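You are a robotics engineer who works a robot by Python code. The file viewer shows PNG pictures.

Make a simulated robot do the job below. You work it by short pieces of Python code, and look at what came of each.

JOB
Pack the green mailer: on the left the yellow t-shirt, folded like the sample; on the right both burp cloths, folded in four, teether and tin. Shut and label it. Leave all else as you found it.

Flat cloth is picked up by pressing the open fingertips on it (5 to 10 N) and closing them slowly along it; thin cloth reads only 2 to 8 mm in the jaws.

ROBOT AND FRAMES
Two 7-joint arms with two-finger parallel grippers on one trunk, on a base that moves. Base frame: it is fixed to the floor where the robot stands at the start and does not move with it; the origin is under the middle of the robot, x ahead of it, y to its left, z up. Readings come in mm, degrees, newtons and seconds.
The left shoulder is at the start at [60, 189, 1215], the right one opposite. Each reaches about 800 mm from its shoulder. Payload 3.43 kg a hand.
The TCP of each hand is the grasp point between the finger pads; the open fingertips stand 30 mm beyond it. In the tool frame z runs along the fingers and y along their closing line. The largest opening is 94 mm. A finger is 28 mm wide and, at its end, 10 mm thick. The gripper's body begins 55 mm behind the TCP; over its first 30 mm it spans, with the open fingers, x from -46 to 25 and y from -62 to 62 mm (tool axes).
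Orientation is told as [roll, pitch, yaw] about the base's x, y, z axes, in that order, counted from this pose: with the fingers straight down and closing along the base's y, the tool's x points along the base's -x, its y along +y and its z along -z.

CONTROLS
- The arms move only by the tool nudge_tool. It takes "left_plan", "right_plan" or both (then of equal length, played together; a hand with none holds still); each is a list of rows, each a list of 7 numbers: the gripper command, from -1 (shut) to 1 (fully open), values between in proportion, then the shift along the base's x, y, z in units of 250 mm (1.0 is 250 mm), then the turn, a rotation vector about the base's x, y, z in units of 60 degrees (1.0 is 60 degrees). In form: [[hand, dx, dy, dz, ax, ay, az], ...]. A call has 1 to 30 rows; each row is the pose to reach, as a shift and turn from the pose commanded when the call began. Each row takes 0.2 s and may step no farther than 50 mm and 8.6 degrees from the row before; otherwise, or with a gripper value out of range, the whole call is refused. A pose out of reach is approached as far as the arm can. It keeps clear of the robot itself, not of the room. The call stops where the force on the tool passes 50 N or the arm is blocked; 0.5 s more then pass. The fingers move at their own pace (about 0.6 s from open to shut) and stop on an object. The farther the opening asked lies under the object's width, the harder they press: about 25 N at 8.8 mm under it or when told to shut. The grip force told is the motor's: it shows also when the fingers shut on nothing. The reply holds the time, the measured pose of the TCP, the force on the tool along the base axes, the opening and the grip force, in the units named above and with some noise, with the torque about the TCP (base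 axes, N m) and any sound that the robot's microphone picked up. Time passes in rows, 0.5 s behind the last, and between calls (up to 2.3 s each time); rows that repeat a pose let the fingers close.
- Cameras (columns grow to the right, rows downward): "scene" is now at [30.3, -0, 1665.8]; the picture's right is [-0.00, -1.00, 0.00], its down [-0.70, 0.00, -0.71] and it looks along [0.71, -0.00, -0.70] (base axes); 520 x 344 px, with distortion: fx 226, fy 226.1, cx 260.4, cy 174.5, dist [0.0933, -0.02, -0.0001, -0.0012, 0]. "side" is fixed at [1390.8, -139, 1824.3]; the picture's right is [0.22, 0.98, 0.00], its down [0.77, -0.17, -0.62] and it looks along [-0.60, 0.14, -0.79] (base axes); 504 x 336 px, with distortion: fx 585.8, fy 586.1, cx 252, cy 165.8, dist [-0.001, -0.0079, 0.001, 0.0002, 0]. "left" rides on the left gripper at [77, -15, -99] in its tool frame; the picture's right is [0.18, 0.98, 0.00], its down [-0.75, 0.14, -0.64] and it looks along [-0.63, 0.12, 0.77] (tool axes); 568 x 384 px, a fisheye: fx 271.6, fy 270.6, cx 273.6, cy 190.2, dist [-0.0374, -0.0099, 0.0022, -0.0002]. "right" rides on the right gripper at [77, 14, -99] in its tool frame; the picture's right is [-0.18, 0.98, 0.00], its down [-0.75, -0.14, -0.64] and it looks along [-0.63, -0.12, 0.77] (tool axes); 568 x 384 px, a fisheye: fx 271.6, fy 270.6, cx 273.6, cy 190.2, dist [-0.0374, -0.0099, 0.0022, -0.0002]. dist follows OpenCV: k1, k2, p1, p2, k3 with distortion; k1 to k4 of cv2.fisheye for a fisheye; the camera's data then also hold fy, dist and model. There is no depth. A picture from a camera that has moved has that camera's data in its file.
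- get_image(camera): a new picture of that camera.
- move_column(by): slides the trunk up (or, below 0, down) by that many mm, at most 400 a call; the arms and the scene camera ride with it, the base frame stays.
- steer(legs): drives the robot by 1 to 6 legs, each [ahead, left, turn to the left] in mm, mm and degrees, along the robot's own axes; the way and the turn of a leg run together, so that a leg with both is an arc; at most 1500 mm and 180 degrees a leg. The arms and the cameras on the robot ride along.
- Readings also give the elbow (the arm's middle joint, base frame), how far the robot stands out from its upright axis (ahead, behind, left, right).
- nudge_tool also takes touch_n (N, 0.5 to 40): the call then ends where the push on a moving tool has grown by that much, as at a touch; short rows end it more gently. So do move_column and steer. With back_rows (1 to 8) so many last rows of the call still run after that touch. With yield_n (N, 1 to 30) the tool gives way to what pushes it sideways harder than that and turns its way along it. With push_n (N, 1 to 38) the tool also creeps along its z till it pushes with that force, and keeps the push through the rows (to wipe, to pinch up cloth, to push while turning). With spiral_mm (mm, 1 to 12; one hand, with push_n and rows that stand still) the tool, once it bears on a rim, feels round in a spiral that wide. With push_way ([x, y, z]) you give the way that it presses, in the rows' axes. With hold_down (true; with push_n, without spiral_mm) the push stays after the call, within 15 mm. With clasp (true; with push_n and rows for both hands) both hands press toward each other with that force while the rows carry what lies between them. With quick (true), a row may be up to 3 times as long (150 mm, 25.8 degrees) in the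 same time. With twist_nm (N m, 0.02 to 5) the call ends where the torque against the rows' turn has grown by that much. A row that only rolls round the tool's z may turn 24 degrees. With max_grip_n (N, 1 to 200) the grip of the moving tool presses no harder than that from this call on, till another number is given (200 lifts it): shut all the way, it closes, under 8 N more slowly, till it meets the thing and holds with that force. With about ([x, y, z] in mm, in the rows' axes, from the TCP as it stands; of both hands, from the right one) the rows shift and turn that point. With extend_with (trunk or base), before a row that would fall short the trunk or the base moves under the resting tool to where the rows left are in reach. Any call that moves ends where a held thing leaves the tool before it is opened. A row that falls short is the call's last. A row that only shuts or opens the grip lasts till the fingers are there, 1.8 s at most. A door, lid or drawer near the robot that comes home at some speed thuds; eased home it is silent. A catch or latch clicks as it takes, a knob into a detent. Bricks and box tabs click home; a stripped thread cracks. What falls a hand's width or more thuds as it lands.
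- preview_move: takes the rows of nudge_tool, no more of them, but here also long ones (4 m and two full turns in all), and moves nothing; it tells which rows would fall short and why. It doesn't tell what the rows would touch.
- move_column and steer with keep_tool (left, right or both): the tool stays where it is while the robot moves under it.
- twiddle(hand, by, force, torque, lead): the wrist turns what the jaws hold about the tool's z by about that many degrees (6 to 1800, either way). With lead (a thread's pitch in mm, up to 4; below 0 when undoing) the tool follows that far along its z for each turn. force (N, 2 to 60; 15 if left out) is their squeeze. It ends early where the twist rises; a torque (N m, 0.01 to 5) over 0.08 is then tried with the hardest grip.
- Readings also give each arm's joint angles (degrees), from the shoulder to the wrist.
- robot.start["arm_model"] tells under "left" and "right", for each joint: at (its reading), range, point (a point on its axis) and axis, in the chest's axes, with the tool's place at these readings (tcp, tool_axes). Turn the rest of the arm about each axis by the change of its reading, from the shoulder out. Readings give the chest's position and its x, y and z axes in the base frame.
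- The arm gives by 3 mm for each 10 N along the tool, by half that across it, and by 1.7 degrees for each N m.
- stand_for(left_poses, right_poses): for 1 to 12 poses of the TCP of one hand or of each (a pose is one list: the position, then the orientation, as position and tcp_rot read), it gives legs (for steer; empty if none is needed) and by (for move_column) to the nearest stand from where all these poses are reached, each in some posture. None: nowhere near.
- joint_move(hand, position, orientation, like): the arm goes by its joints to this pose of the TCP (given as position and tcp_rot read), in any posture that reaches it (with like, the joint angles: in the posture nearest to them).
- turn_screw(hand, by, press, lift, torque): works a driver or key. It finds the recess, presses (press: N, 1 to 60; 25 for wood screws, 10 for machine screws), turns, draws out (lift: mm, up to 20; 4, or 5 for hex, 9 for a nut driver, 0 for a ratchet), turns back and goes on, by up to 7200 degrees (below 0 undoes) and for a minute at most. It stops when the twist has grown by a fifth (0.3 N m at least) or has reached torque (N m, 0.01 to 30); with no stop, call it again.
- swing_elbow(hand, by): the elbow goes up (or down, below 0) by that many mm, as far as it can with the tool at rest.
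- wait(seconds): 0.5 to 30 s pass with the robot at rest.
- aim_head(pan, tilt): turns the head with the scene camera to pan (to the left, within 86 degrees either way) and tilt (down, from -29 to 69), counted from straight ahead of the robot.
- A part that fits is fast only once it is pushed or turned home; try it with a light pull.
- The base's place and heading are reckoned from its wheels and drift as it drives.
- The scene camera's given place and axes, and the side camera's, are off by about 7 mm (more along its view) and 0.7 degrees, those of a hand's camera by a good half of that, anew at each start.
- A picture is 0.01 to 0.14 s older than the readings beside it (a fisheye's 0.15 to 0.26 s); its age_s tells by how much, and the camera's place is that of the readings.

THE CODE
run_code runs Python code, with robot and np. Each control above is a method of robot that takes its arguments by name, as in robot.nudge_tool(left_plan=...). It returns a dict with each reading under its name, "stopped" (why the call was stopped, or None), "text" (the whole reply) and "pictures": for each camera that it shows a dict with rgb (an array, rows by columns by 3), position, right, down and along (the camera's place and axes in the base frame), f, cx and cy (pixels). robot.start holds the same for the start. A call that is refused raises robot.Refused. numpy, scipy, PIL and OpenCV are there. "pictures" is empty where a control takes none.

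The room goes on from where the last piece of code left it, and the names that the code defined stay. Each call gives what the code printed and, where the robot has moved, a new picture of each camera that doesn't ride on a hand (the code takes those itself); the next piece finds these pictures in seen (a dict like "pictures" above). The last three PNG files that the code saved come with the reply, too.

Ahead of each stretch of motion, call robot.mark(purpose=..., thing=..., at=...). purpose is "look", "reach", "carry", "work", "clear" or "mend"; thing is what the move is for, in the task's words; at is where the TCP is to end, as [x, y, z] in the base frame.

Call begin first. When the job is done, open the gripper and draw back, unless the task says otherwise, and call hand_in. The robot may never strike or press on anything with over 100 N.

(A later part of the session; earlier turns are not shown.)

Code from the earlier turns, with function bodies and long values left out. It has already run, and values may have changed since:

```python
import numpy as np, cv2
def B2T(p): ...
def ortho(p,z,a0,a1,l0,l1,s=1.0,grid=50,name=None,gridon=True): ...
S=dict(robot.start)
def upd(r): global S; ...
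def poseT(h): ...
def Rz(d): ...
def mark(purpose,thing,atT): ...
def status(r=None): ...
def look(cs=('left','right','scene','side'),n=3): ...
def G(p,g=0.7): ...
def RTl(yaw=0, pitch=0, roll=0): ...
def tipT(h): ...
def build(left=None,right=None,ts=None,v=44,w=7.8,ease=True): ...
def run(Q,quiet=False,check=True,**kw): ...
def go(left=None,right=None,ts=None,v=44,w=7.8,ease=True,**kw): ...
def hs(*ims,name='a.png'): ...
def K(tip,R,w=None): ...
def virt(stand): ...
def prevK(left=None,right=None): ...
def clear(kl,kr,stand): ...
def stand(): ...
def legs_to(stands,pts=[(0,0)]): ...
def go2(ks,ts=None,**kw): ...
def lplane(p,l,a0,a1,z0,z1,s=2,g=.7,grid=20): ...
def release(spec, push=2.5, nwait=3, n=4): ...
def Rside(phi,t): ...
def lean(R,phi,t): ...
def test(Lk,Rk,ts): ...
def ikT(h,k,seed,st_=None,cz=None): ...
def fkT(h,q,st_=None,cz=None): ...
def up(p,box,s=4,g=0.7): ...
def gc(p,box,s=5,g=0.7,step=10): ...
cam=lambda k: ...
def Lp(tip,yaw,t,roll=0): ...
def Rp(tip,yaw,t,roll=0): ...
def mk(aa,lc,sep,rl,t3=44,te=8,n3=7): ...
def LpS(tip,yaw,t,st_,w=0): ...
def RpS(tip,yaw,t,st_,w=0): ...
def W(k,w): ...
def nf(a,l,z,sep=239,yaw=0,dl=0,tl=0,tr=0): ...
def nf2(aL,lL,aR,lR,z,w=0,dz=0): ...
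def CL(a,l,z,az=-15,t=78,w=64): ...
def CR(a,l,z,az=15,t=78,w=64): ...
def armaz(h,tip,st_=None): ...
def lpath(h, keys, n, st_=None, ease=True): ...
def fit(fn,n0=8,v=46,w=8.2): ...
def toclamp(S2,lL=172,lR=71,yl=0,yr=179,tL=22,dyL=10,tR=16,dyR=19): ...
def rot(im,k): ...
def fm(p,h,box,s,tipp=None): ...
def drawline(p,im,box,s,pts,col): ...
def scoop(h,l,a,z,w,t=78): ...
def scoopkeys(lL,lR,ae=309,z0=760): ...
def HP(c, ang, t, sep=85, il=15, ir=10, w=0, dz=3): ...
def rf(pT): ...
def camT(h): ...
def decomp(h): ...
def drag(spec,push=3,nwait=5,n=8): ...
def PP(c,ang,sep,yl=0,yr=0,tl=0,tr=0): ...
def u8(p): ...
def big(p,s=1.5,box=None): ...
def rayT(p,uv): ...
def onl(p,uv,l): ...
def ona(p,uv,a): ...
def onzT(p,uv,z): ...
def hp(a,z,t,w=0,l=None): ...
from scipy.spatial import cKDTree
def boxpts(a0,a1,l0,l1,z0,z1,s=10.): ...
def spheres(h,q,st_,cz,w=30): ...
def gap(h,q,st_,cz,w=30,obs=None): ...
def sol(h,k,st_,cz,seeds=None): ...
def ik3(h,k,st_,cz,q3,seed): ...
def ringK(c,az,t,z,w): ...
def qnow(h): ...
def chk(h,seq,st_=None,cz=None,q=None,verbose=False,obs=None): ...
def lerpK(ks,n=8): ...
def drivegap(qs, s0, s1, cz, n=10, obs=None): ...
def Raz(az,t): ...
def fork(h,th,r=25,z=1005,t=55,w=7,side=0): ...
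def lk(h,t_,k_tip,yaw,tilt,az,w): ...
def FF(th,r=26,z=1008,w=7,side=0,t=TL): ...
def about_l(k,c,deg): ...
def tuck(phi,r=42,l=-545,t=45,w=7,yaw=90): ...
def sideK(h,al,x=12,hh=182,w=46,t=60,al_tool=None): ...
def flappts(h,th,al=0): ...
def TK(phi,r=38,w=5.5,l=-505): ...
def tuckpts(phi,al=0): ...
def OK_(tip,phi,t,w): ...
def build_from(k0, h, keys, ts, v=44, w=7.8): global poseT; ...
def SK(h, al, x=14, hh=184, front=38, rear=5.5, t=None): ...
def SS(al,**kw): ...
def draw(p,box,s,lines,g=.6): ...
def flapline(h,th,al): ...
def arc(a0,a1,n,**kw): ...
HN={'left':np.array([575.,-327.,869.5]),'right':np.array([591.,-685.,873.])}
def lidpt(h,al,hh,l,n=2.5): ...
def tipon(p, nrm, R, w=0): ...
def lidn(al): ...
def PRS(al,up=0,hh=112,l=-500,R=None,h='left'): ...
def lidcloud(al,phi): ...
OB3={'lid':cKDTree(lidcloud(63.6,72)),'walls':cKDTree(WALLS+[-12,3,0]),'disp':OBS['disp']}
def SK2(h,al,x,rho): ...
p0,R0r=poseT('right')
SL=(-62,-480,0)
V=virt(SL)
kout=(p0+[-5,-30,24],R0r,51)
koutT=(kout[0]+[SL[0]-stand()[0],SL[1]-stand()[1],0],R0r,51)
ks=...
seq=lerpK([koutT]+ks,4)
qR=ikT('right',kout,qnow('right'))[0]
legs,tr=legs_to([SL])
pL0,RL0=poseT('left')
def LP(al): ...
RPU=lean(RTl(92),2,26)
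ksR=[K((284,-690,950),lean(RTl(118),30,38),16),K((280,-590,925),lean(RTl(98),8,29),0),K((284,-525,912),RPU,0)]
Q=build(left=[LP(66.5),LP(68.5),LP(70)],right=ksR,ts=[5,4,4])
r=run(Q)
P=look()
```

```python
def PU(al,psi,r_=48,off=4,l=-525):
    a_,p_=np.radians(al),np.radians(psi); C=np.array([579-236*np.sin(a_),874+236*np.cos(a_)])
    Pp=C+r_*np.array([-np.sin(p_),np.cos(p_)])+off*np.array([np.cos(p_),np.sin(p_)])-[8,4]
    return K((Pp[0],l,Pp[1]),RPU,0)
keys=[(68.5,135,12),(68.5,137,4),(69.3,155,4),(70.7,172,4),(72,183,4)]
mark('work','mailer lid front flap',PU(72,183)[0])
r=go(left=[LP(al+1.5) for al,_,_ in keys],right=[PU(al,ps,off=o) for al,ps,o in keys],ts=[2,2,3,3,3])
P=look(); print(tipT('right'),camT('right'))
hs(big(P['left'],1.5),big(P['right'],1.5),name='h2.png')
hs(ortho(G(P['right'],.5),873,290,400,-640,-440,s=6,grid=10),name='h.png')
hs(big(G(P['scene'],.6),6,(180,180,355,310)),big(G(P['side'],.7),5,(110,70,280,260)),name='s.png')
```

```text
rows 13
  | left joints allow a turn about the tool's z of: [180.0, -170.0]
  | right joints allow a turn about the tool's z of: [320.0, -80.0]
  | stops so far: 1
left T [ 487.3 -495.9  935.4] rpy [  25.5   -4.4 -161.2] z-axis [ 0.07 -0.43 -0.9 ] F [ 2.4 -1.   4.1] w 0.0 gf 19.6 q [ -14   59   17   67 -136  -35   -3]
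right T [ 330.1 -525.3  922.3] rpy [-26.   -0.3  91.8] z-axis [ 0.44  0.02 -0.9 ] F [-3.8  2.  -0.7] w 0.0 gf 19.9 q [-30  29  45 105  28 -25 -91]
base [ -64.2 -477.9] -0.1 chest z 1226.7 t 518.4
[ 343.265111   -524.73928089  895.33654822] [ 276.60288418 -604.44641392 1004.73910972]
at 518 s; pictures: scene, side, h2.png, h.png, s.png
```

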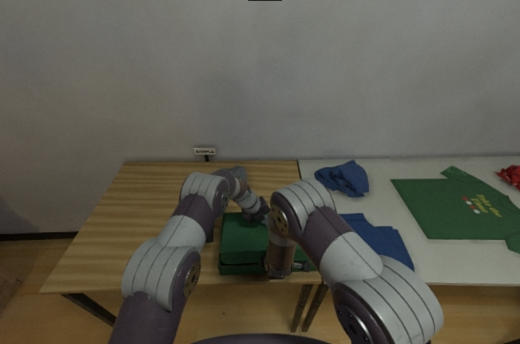

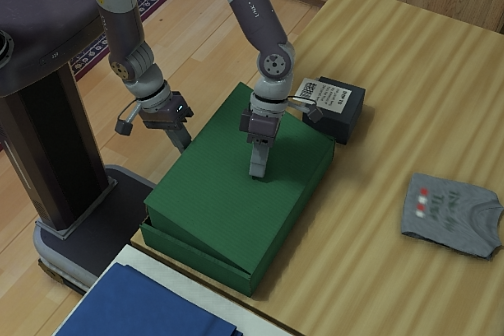

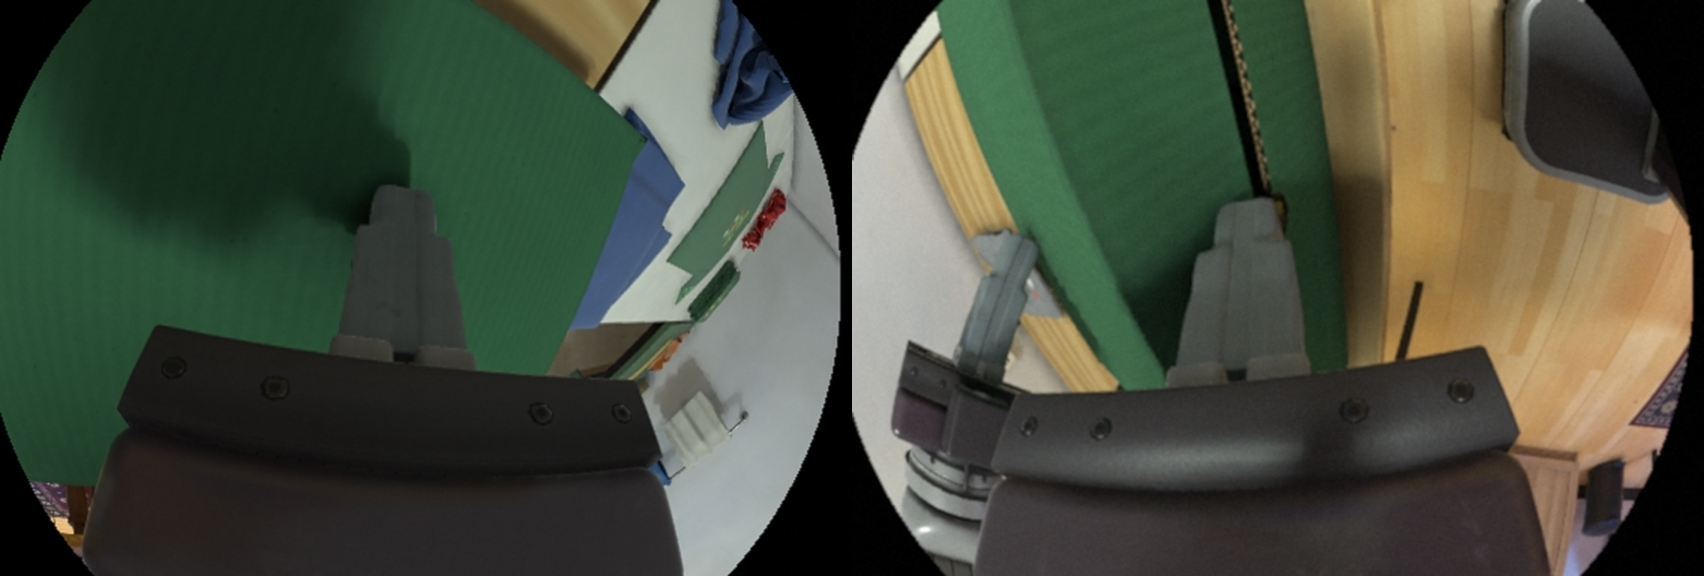

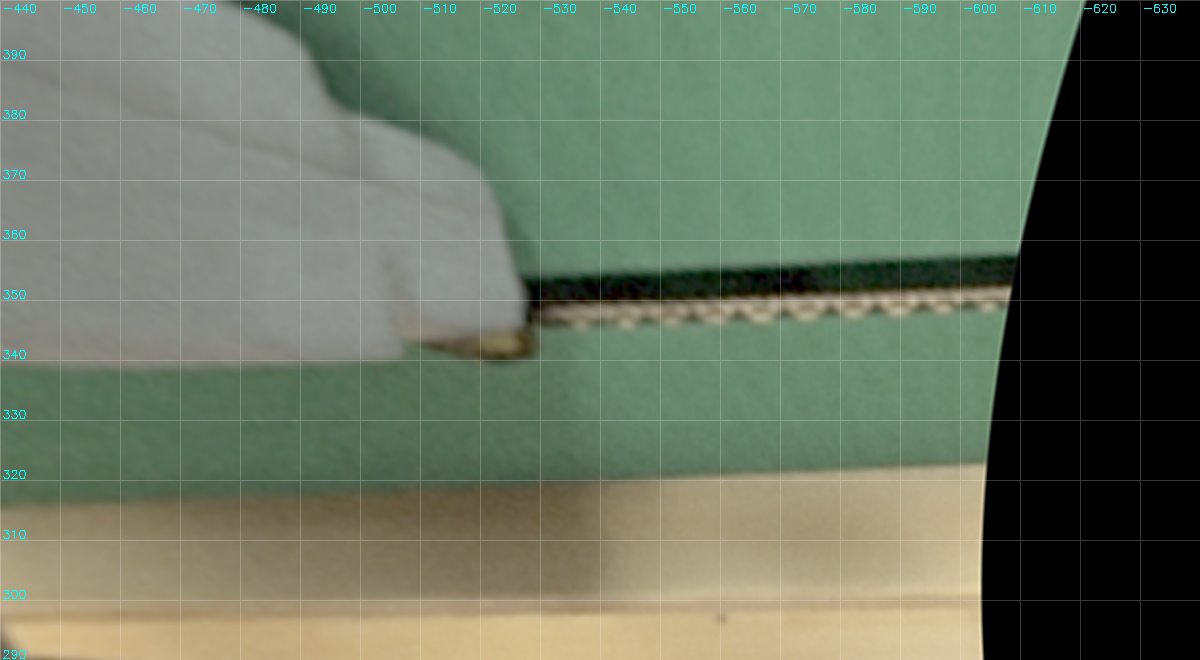

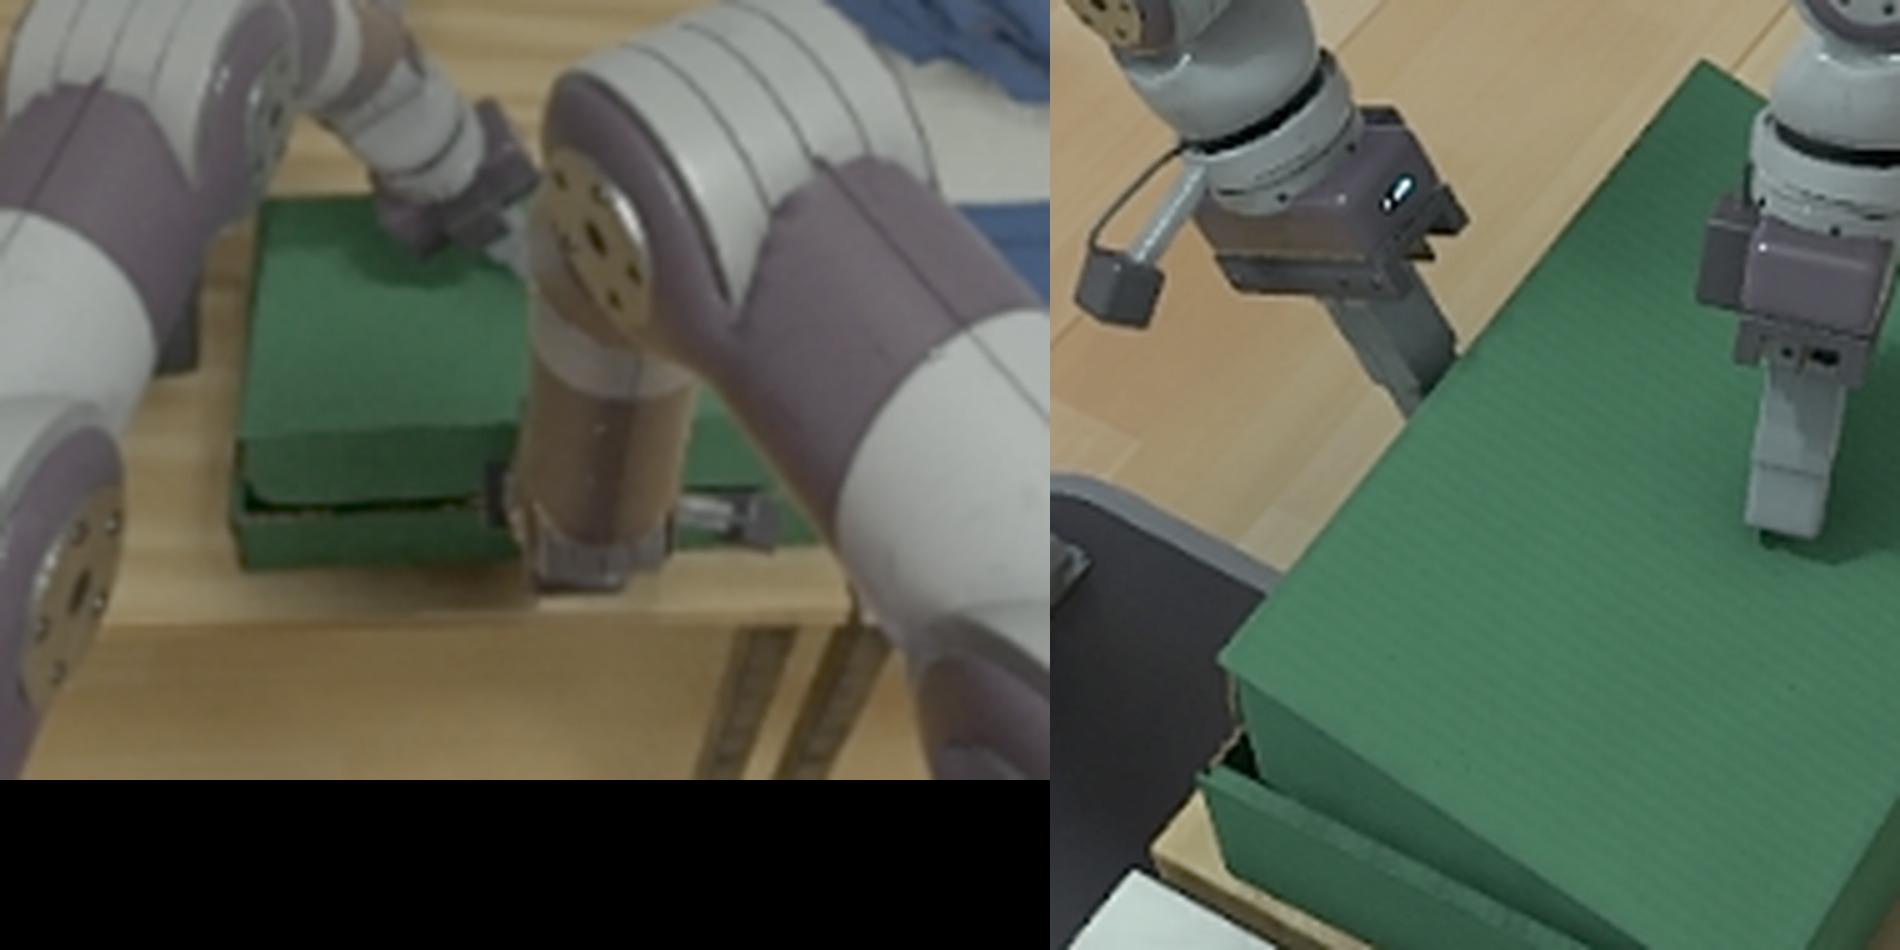

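```python
P=look(('right','side'),6)
p=P['right']
def azray(p,uv):
    o,d=rayT(p,uv); M=Rz(-2.4); o2=M@(o-[0,-525,0]); d2=M@d; return o2[[0,2]],d2[0]/-d2[2]
im=big(G(p,.6),5,(120,0,330,200)); hs(im,name='h.png')
g=p['rgb'].astype(float)
for row in (40,60,80,100):
    prof=g[row,:,1]; 
    print(row,[ (int(i),int(prof[i+1]-prof[i-1])) for i in range(60,340) if abs(prof[i+1]-prof[i-1])>7 and abs(prof[i+1]-prof[i-1])>=abs(prof[i]-prof[i-2]) and abs(prof[i+1]-prof[i-1])>abs(prof[i+2]-prof[i])])
hs(lplane(P['side'],-692,320,460,790,980,s=5,grid=10,g=.5),name='s.png')
```

```text
40 [(64, -42), (113, -9), (116, -13), (246, -48), (256, 79), (259, -37), (309, 35)]
60 [(62, 12), (64, 8), (70, -35), (123, -12), (251, -63), (260, 84), (263, -27), (312, 35)]
80 [(60, 14), (63, -19), (67, 16), (73, -15), (78, -33), (128, -13), (255, -46), (265, 71), (267, -23), (269, 10), (271, -15), (315, 33)]
100 [(61, 16), (65, -14), (68, 15), (70, -16), (74, 13), (80, -12), (86, -45), (131, -8), (137, -13), (260, -51), (269, 50), (272, -38), (274, 43), (317, 21)]
at 518 s; pictures: h.png, s.png
```

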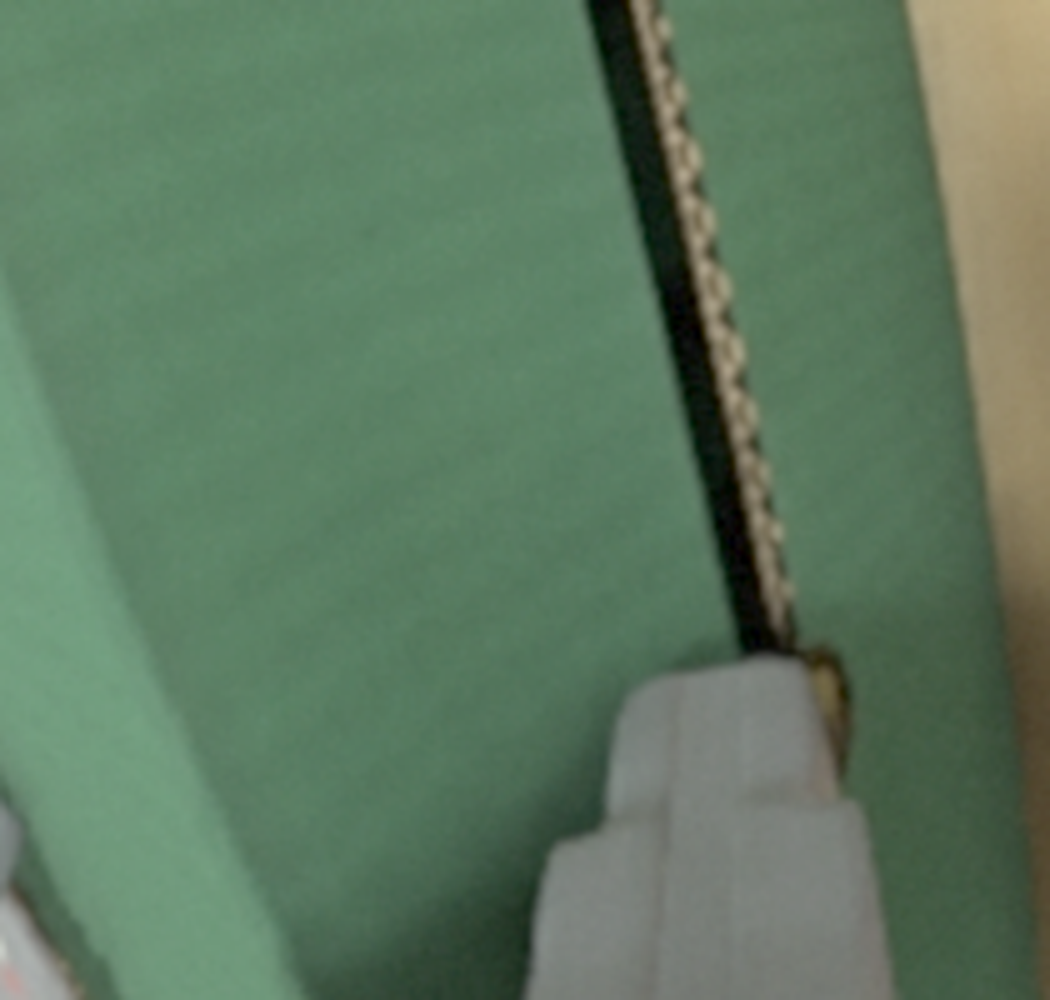

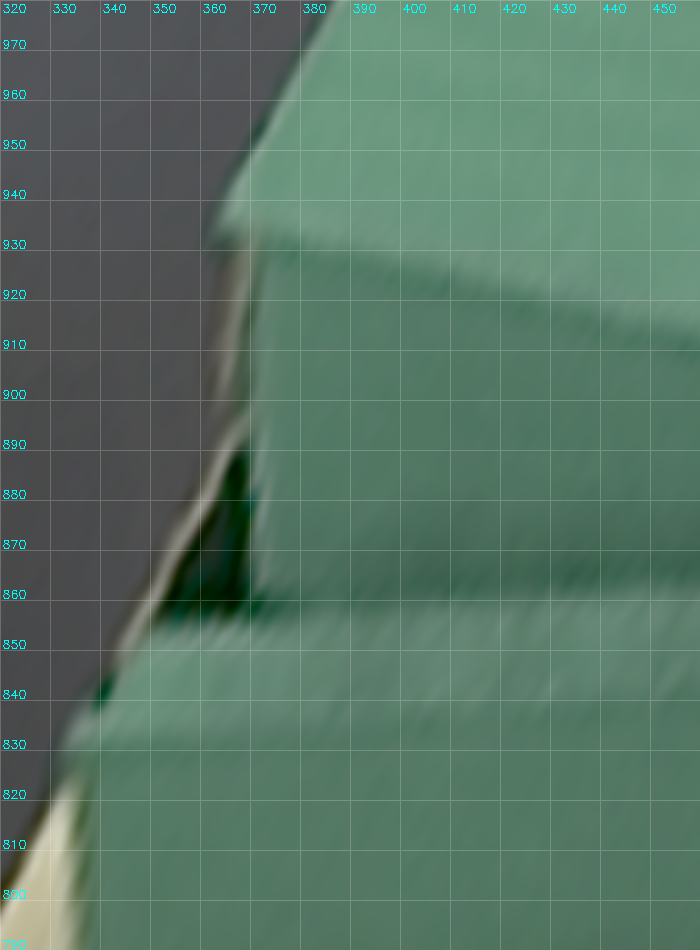

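```python
for nm,uv in (('crease',(123,60)),('crease',(137,100)),('edge',(251,60)),('edge',(260,100)),('wall in',(260,60)),('wall out',(267,60)),('base',(312,60))):
    o,t=azray(p,uv); print(nm,o.round(1),round(t,3),{z:round(o[0]+(o[1]-z)*t,1) for z in ((955,950,945,940) if nm=='crease' else (885,880,875,872) if nm!='base' else (801,799))})
print(azray(P['right'],(251,60)), tipT('right'))
```

```text
crease [271.9 999.6] 1.6 {955: np.float64(343.3), 950: np.float64(351.3), 945: np.float64(359.3), 940: np.float64(367.3)}
crease [271.9 999.6] 1.609 {955: np.float64(343.6), 950: np.float64(351.7), 945: np.float64(359.7), 940: np.float64(367.8)}
edge [271.9 999.6] 0.646 {885: np.float64(345.9), 880: np.float64(349.1), 875: np.float64(352.3), 872: np.float64(354.3)}
edge [271.9 999.6] 0.648 {885: np.float64(346.1), 880: np.float64(349.3), 875: np.float64(352.6), 872: np.float64(354.5)}
wall in [271.9 999.6] 0.601 {885: np.float64(340.8), 880: np.float64(343.8), 875: np.float64(346.8), 872: np.float64(348.6)}
wall out [271.9 999.6] 0.568 {885: np.float64(337.0), 880: np.float64(339.8), 875: np.float64(342.6), 872: np.float64(344.4)}
base [271.9 999.6] 0.37 {801: np.float64(345.3), 799: np.float64(346.0)}
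(array([271.86459079, 999.61848427]), np.float64(0.6457548145046416)) [ 343.265111   -524.73928089  895.33654822]
at 518 s; pictures: none, as the robot has not moved
```

```python
ksR=[K((351.5,-525,894.5),RPU,0),K((351.5,-525,884),RPU,0),K((350.5,-525,875),RPU,0)]
ksL=[LP(73.7),LP(76.6),LP(79)]
mark('work','mailer lid front flap',ksR[-1][0])
r=go(left=ksL,right=ksR,ts=[3,3,3])
P=look(); print(tipT('right'),camT('right'))
hs(big(P['left'],1.5),big(G(P['right'],.7),1.5),name='h2.png')
hs(big(G(P['scene'],.6),6,(180,180,355,310)),big(G(P['side'],.7),5,(110,70,280,260)),name='s.png')
```

```text
rows 9
  | left joints allow a turn about the tool's z of: [180.0, -180.0]
  | right joints allow a turn about the tool's z of: [310.0, -80.0]
  | stops so far: 1
left T [ 485.  -496.6  925.9] rpy [  25.4   -4.7 -161.3] z-axis [ 0.07 -0.43 -0.9 ] F [ 4.3 -1.   8.3] w 0.0 gf 19.9 q [ -14   60   17   66 -135  -34   -4]
right T [ 338.  -526.   903.6] rpy [-26.    0.3  92. ] z-axis [ 0.44  0.01 -0.9 ] F [-3.8  0.7  3.1] w 0.0 gf 19.8 q [-29  33  45 101  28 -26 -91]
base [ -64.2 -477.9] -0.1 chest z 1226.8 t 520.8
[ 351.17647466 -525.63462955  876.63654822] [ 284.75275309 -604.42477862  986.84544815]
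at 521 s; pictures: scene, side, h2.png, s.png
```

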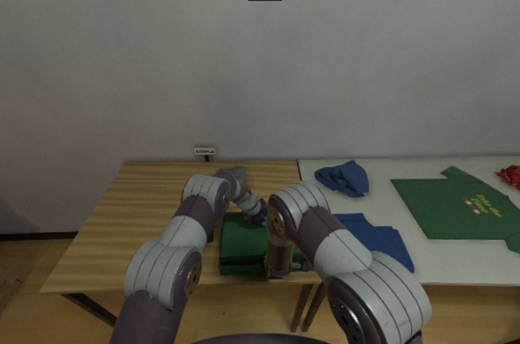

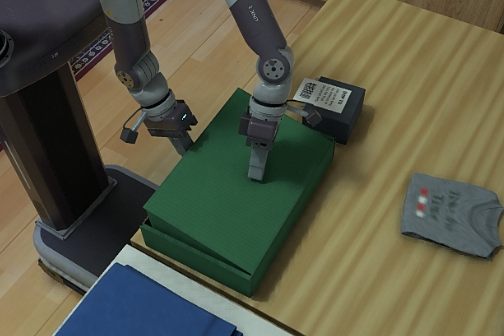

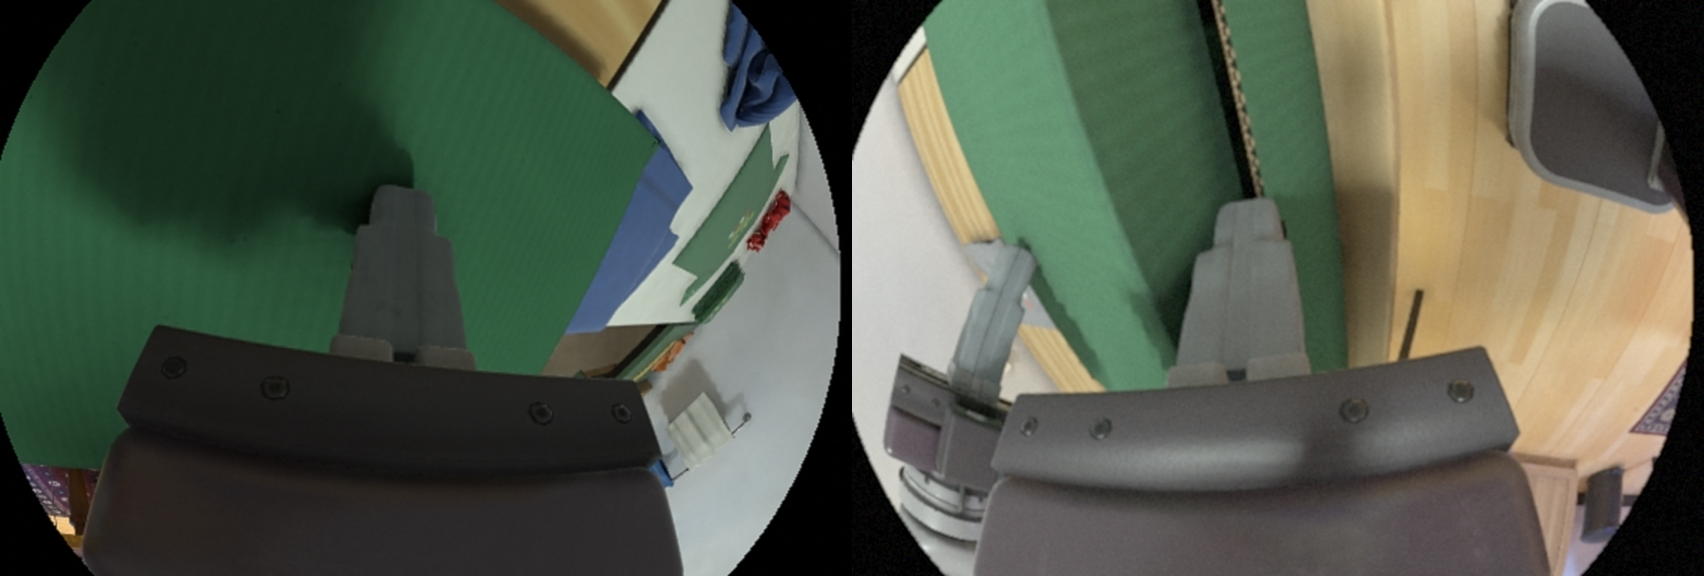

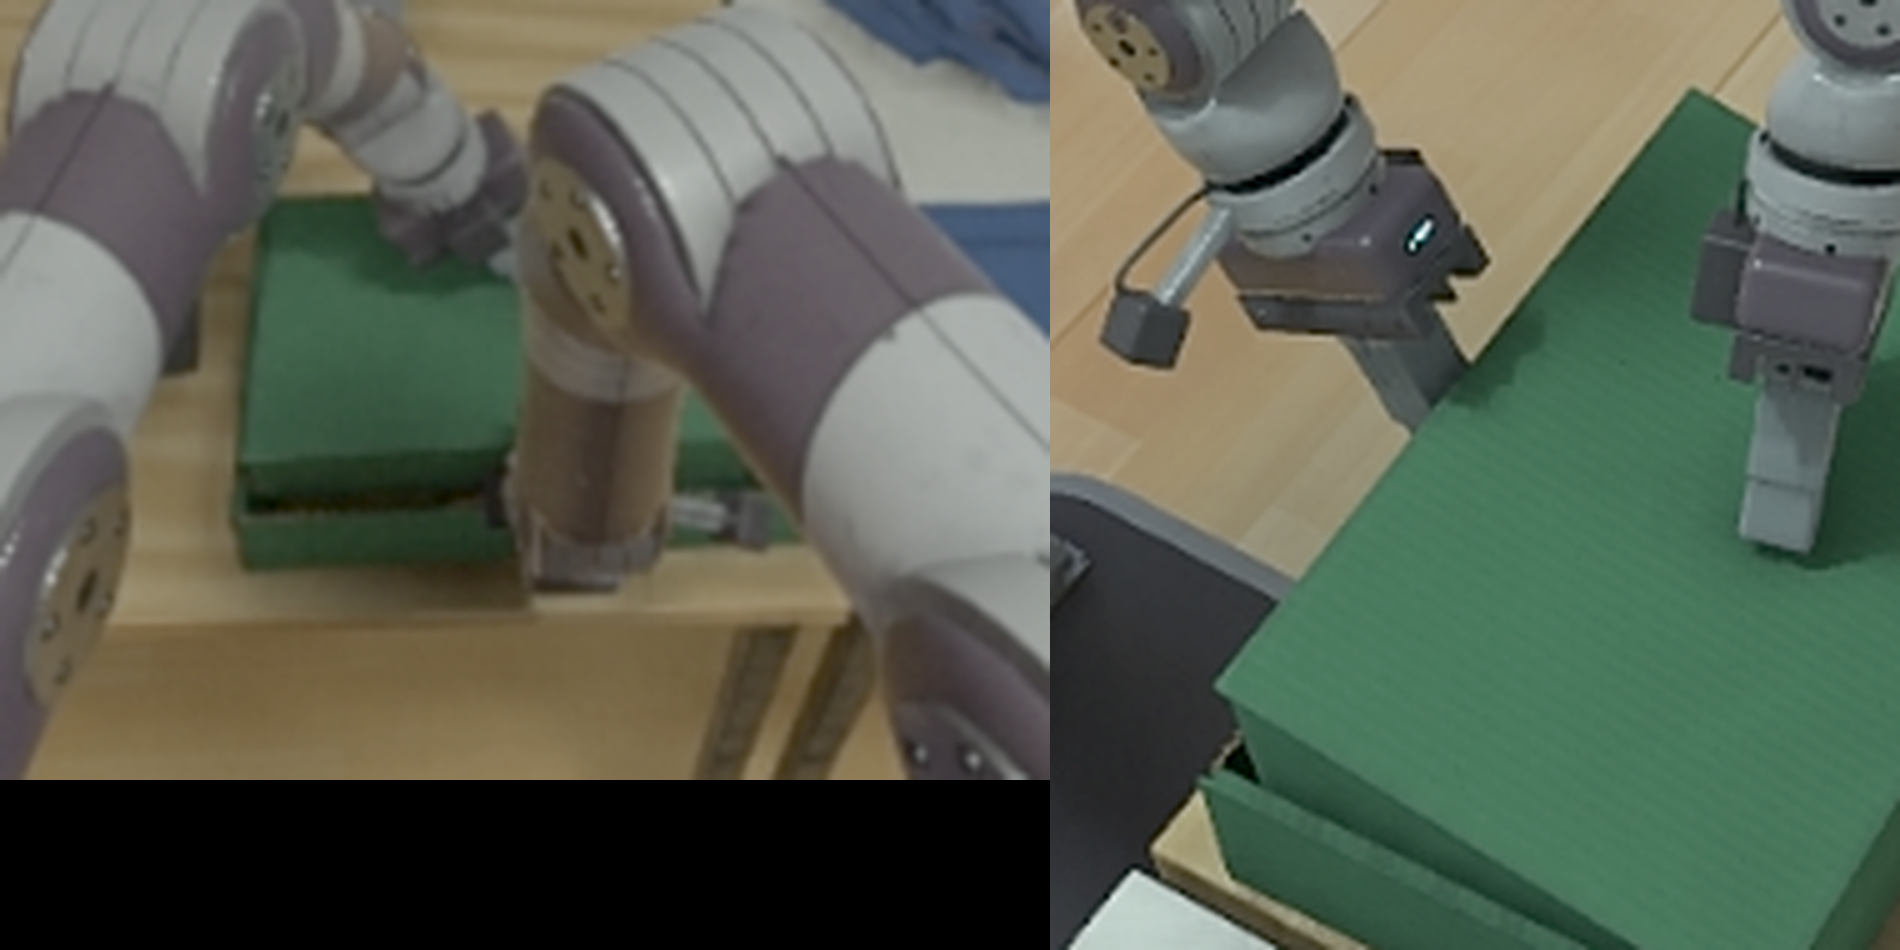

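```python
def edges(p,rows=(40,60,80)):
    g=cv2.GaussianBlur(p['rgb'].astype(float),(1,3),0)
    for row in rows:
        prof=g[row,:,1]; d=np.gradient(prof)*2; out=[]
        for i in range(100,340):
            if abs(d[i])>7 and abs(d[i])>=abs(d[i-1]) and abs(d[i])>abs(d[i+1]):
                o,t=azray(p,(i,row)); out.append((i,int(d[i]),round(t,3)))
        print(row,o.round(1),out)
edges(P['right'])
hs(big(G(P['right'],.5),5,(120,0,330,200)),name='h.png')
```

```text
40 [280.1 981.7] [(140, -20, np.float64(1.352)), (239, -16, np.float64(0.681)), (249, 71, np.float64(0.632)), (253, -47, np.float64(0.612)), (256, 24, np.float64(0.598)), (310, 35, np.float64(0.364))]
60 [280.1 981.7] [(146, -19, np.float64(1.354)), (244, -20, np.float64(0.68)), (254, 74, np.float64(0.629)), (257, -40, np.float64(0.614)), (260, 22, np.float64(0.6)), (313, 35, np.float64(0.364))]
80 [280.1 981.7] [(152, -21, np.float64(1.36)), (248, -20, np.float64(0.683)), (258, 55, np.float64(0.631)), (262, 39, np.float64(0.611)), (265, -17, np.float64(0.596)), (316, 29, np.float64(0.363))]
at 521 s; pictures: h.png
```

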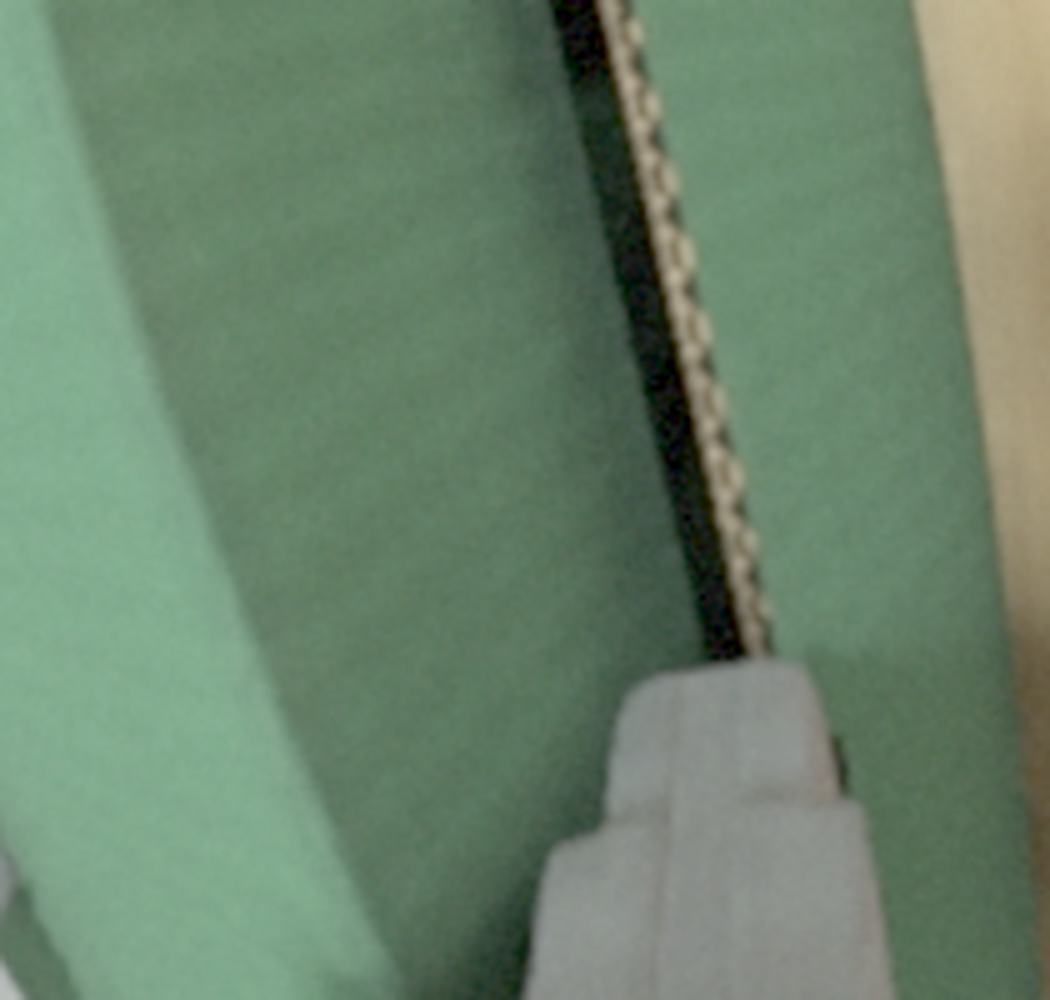

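```python
RTOP=lean(RTl(92),2,14)
ksR=[K((344,-525,877),RPU,0),K((330,-525,886),RPU,0),K((335,-522,925),lean(RTl(92),2,21),0),K((366,-520,922),RTOP,0)]
ksL=[LP(80),LP(82),LP(85),LP(86.5)]
mark('work','mailer lid',ksR[-1][0])
r=go(left=ksL,right=ksR,ts=[2,2,3,3])
P=look(); print(tipT('right'),camT('right')); edges(P['right'])
hs(big(P['left'],1.5),big(G(P['right'],.7),1.5),name='h2.png')
hs(big(G(P['scene'],.6),6,(180,180,355,310)),big(G(P['side'],.7),5,(110,70,280,300)),name='s.png')
```

```text
rows 10
  | left joints allow a turn about the tool's z of: [180.0, -180.0]
  | right joints allow a turn about the tool's z of: [360.0, -50.0]
  | stops so far: 1
left T [ 466.9 -500.8  909.1] rpy [  25.2   -4.9 -161.4] z-axis [ 0.06 -0.43 -0.9 ] F [0.2 0.3 4.4] w 0.0 gf 19.1 q [ -15   59   20   68 -130  -31   -8]
right T [ 358.9 -520.1  949.2] rpy [-13.9   0.1  92. ] z-axis [ 0.24  0.01 -0.97] F [0.2 0.4 0. ] w 0.0 gf 19.3 q [ -25   48    2  120   65   -6 -133]
base [ -64.2 -477.9] -0.1 chest z 1226.7 t 523.2
[ 366.06406977 -519.86179761  920.07854991] [ 324.19161271 -598.15801958 1042.07198812]
40 [ 318.7 1037.4] [(247, -8, np.float64(0.375)), (320, -34, np.float64(0.102)), (323, 13, np.float64(0.091)), (326, -24, np.float64(0.08)), (328, 12, np.float64(0.073)), (332, 36, np.float64(0.058))]
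60 [ 318.7 1037.4] [(323, -27, np.float64(0.101)), (329, -31, np.float64(0.079)), (331, 33, np.float64(0.071)), (335, 33, np.float64(0.057))]
80 [ 318.7 1037.4] [(325, -19, np.float64(0.103)), (330, -33, np.float64(0.084)), (333, 28, np.float64(0.073)), (337, 32, np.float64(0.057))]
at 523 s; pictures: scene, side, h2.png, s.png
```

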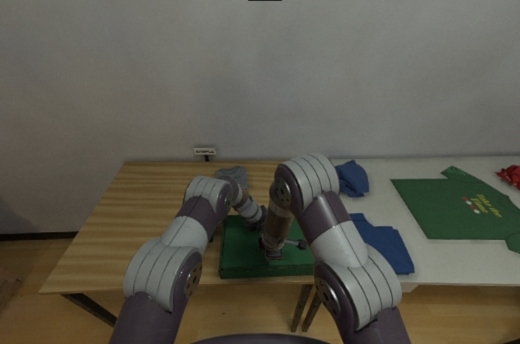

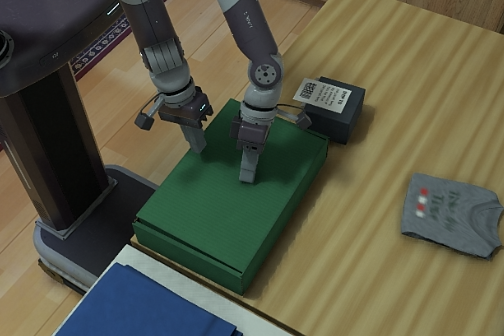

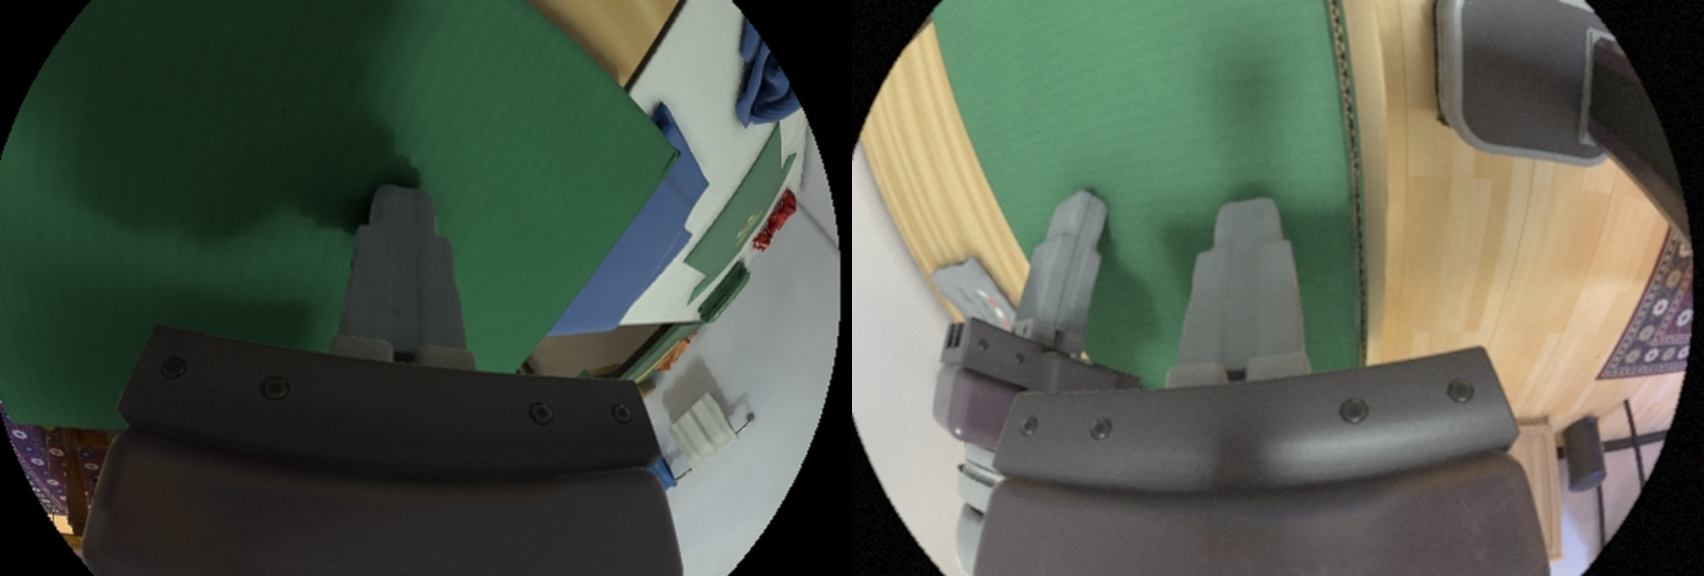

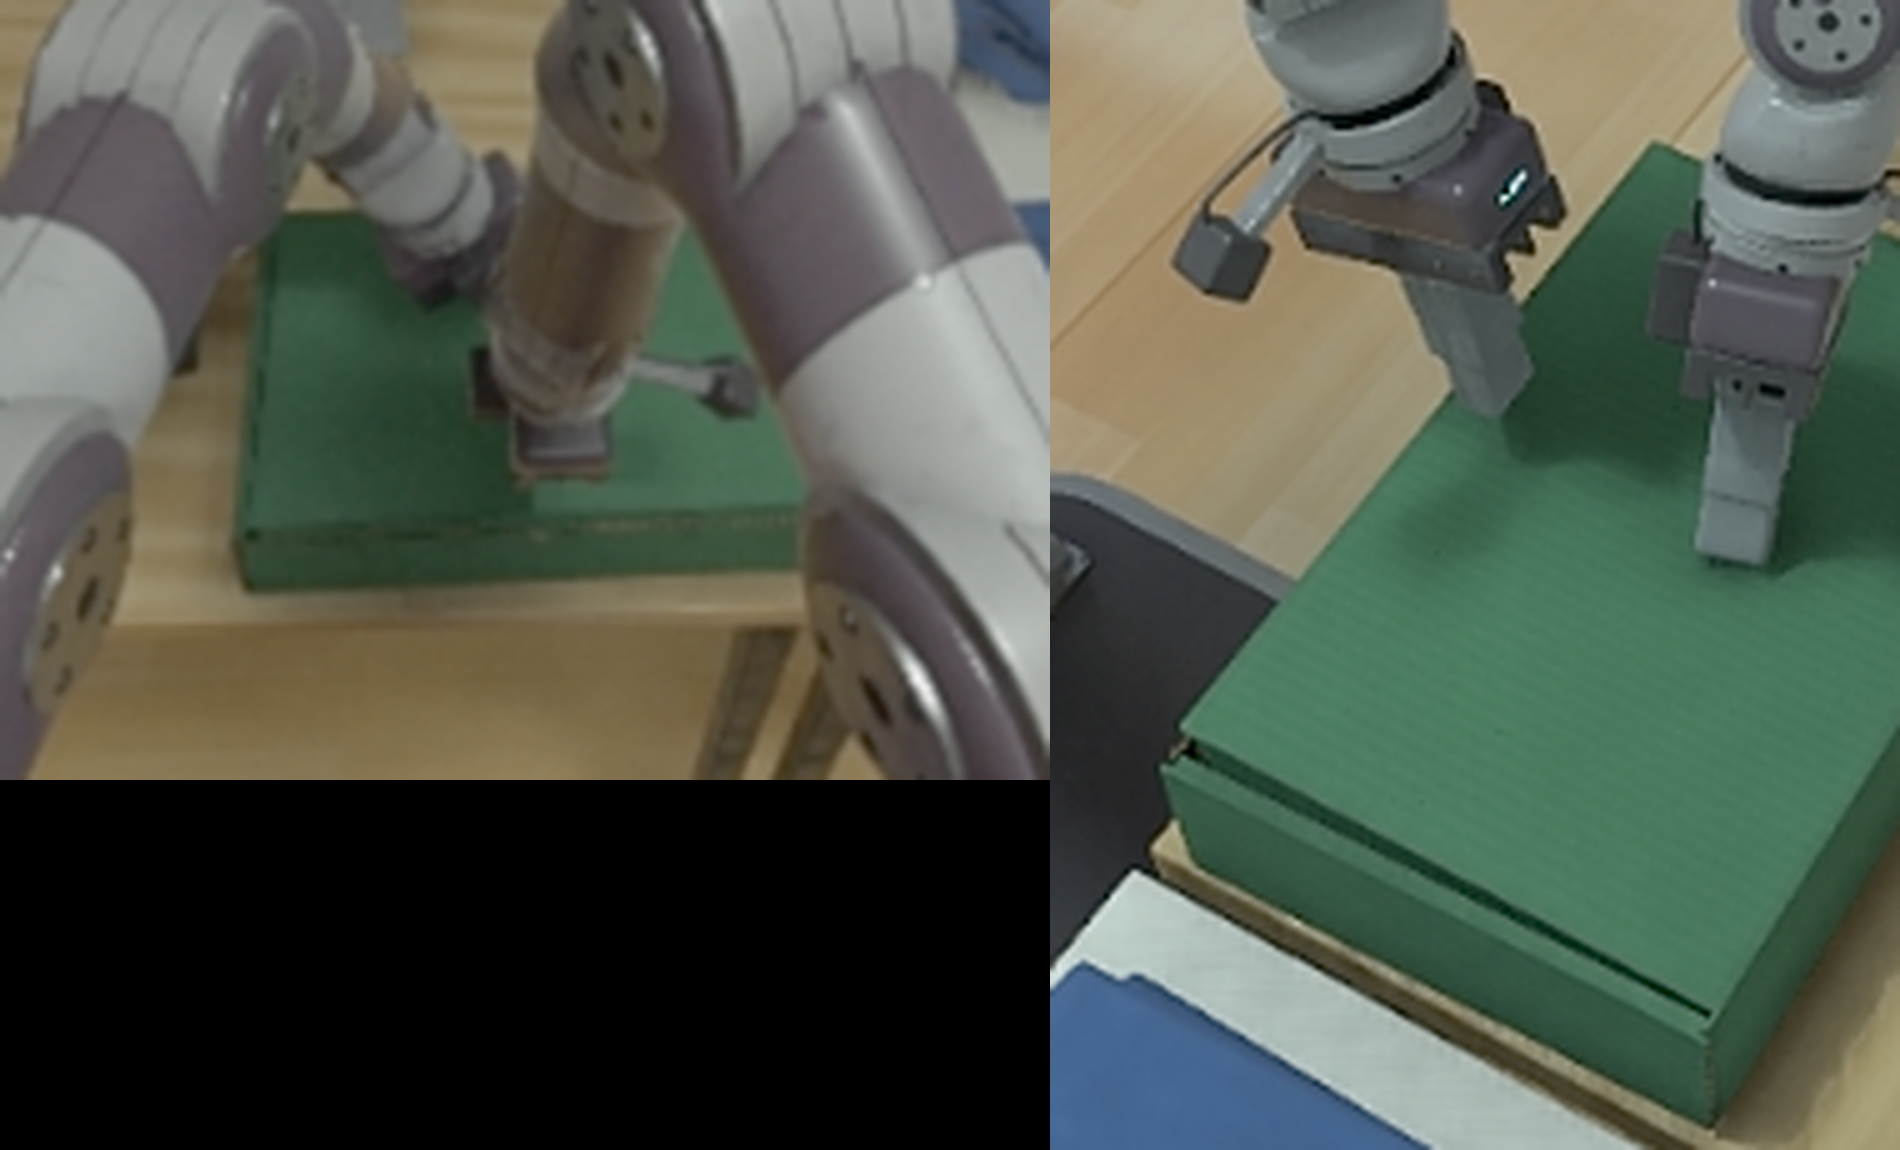

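```python
RTOP=lean(RTl(92),2,19)
mark('work','mailer lid',K((349,-520,875),RTOP)[0])
r=go(right=[K((351,-520,900),RTOP,0)],ts=[3],quiet=True)
r=go(right=[K((349,-520,868),RTOP,0)],ts=[7],touch_n=12); print(tipT('right'))
P=look()
hs(big(P['left'],1.5),big(G(P['right'],.7),1.5),name='h2.png')
hs(big(G(P['scene'],.6),6,(180,180,355,310)),big(G(P['side'],.7),5,(110,70,280,300)),name='s.png')
```

```text
rows 7
STOPPED: stopped in row 7 (right hand): the force on the tool changed by as much as was asked; the commanded pose now lies on the row's line, as far along as the tool got
  | right joints allow a turn about the tool's z of: [360.0, -80.0]
  | stops so far: 1
  | stopped in row 7 (right hand): the force on the tool changed by as much as was asked; the commanded pose now lies on the row's line, as far along as the tool got
left T [ 466.8 -500.9  908.1] rpy [  25.1   -4.9 -161.3] z-axis [ 0.06 -0.43 -0.9 ] F [-0.1 -0.1  0.7] w 0.0 gf 19.6 q [ -15   59   20   68 -130  -31   -8]
right T [ 340.7 -520.6  902. ] rpy [-19.6  -0.2  92. ] z-axis [ 0.34  0.01 -0.94] F [ 0.4 -0.1  3.5] w 0.0 gf 19.4 q [-28  36  39 101  31 -16 -96]
base [ -64.2 -477.9] -0.1 chest z 1226.7 t 526.6
[ 350.71770706 -520.13379191  873.7384486 ]
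at 527 s; pictures: scene, side, h2.png, s.png
```

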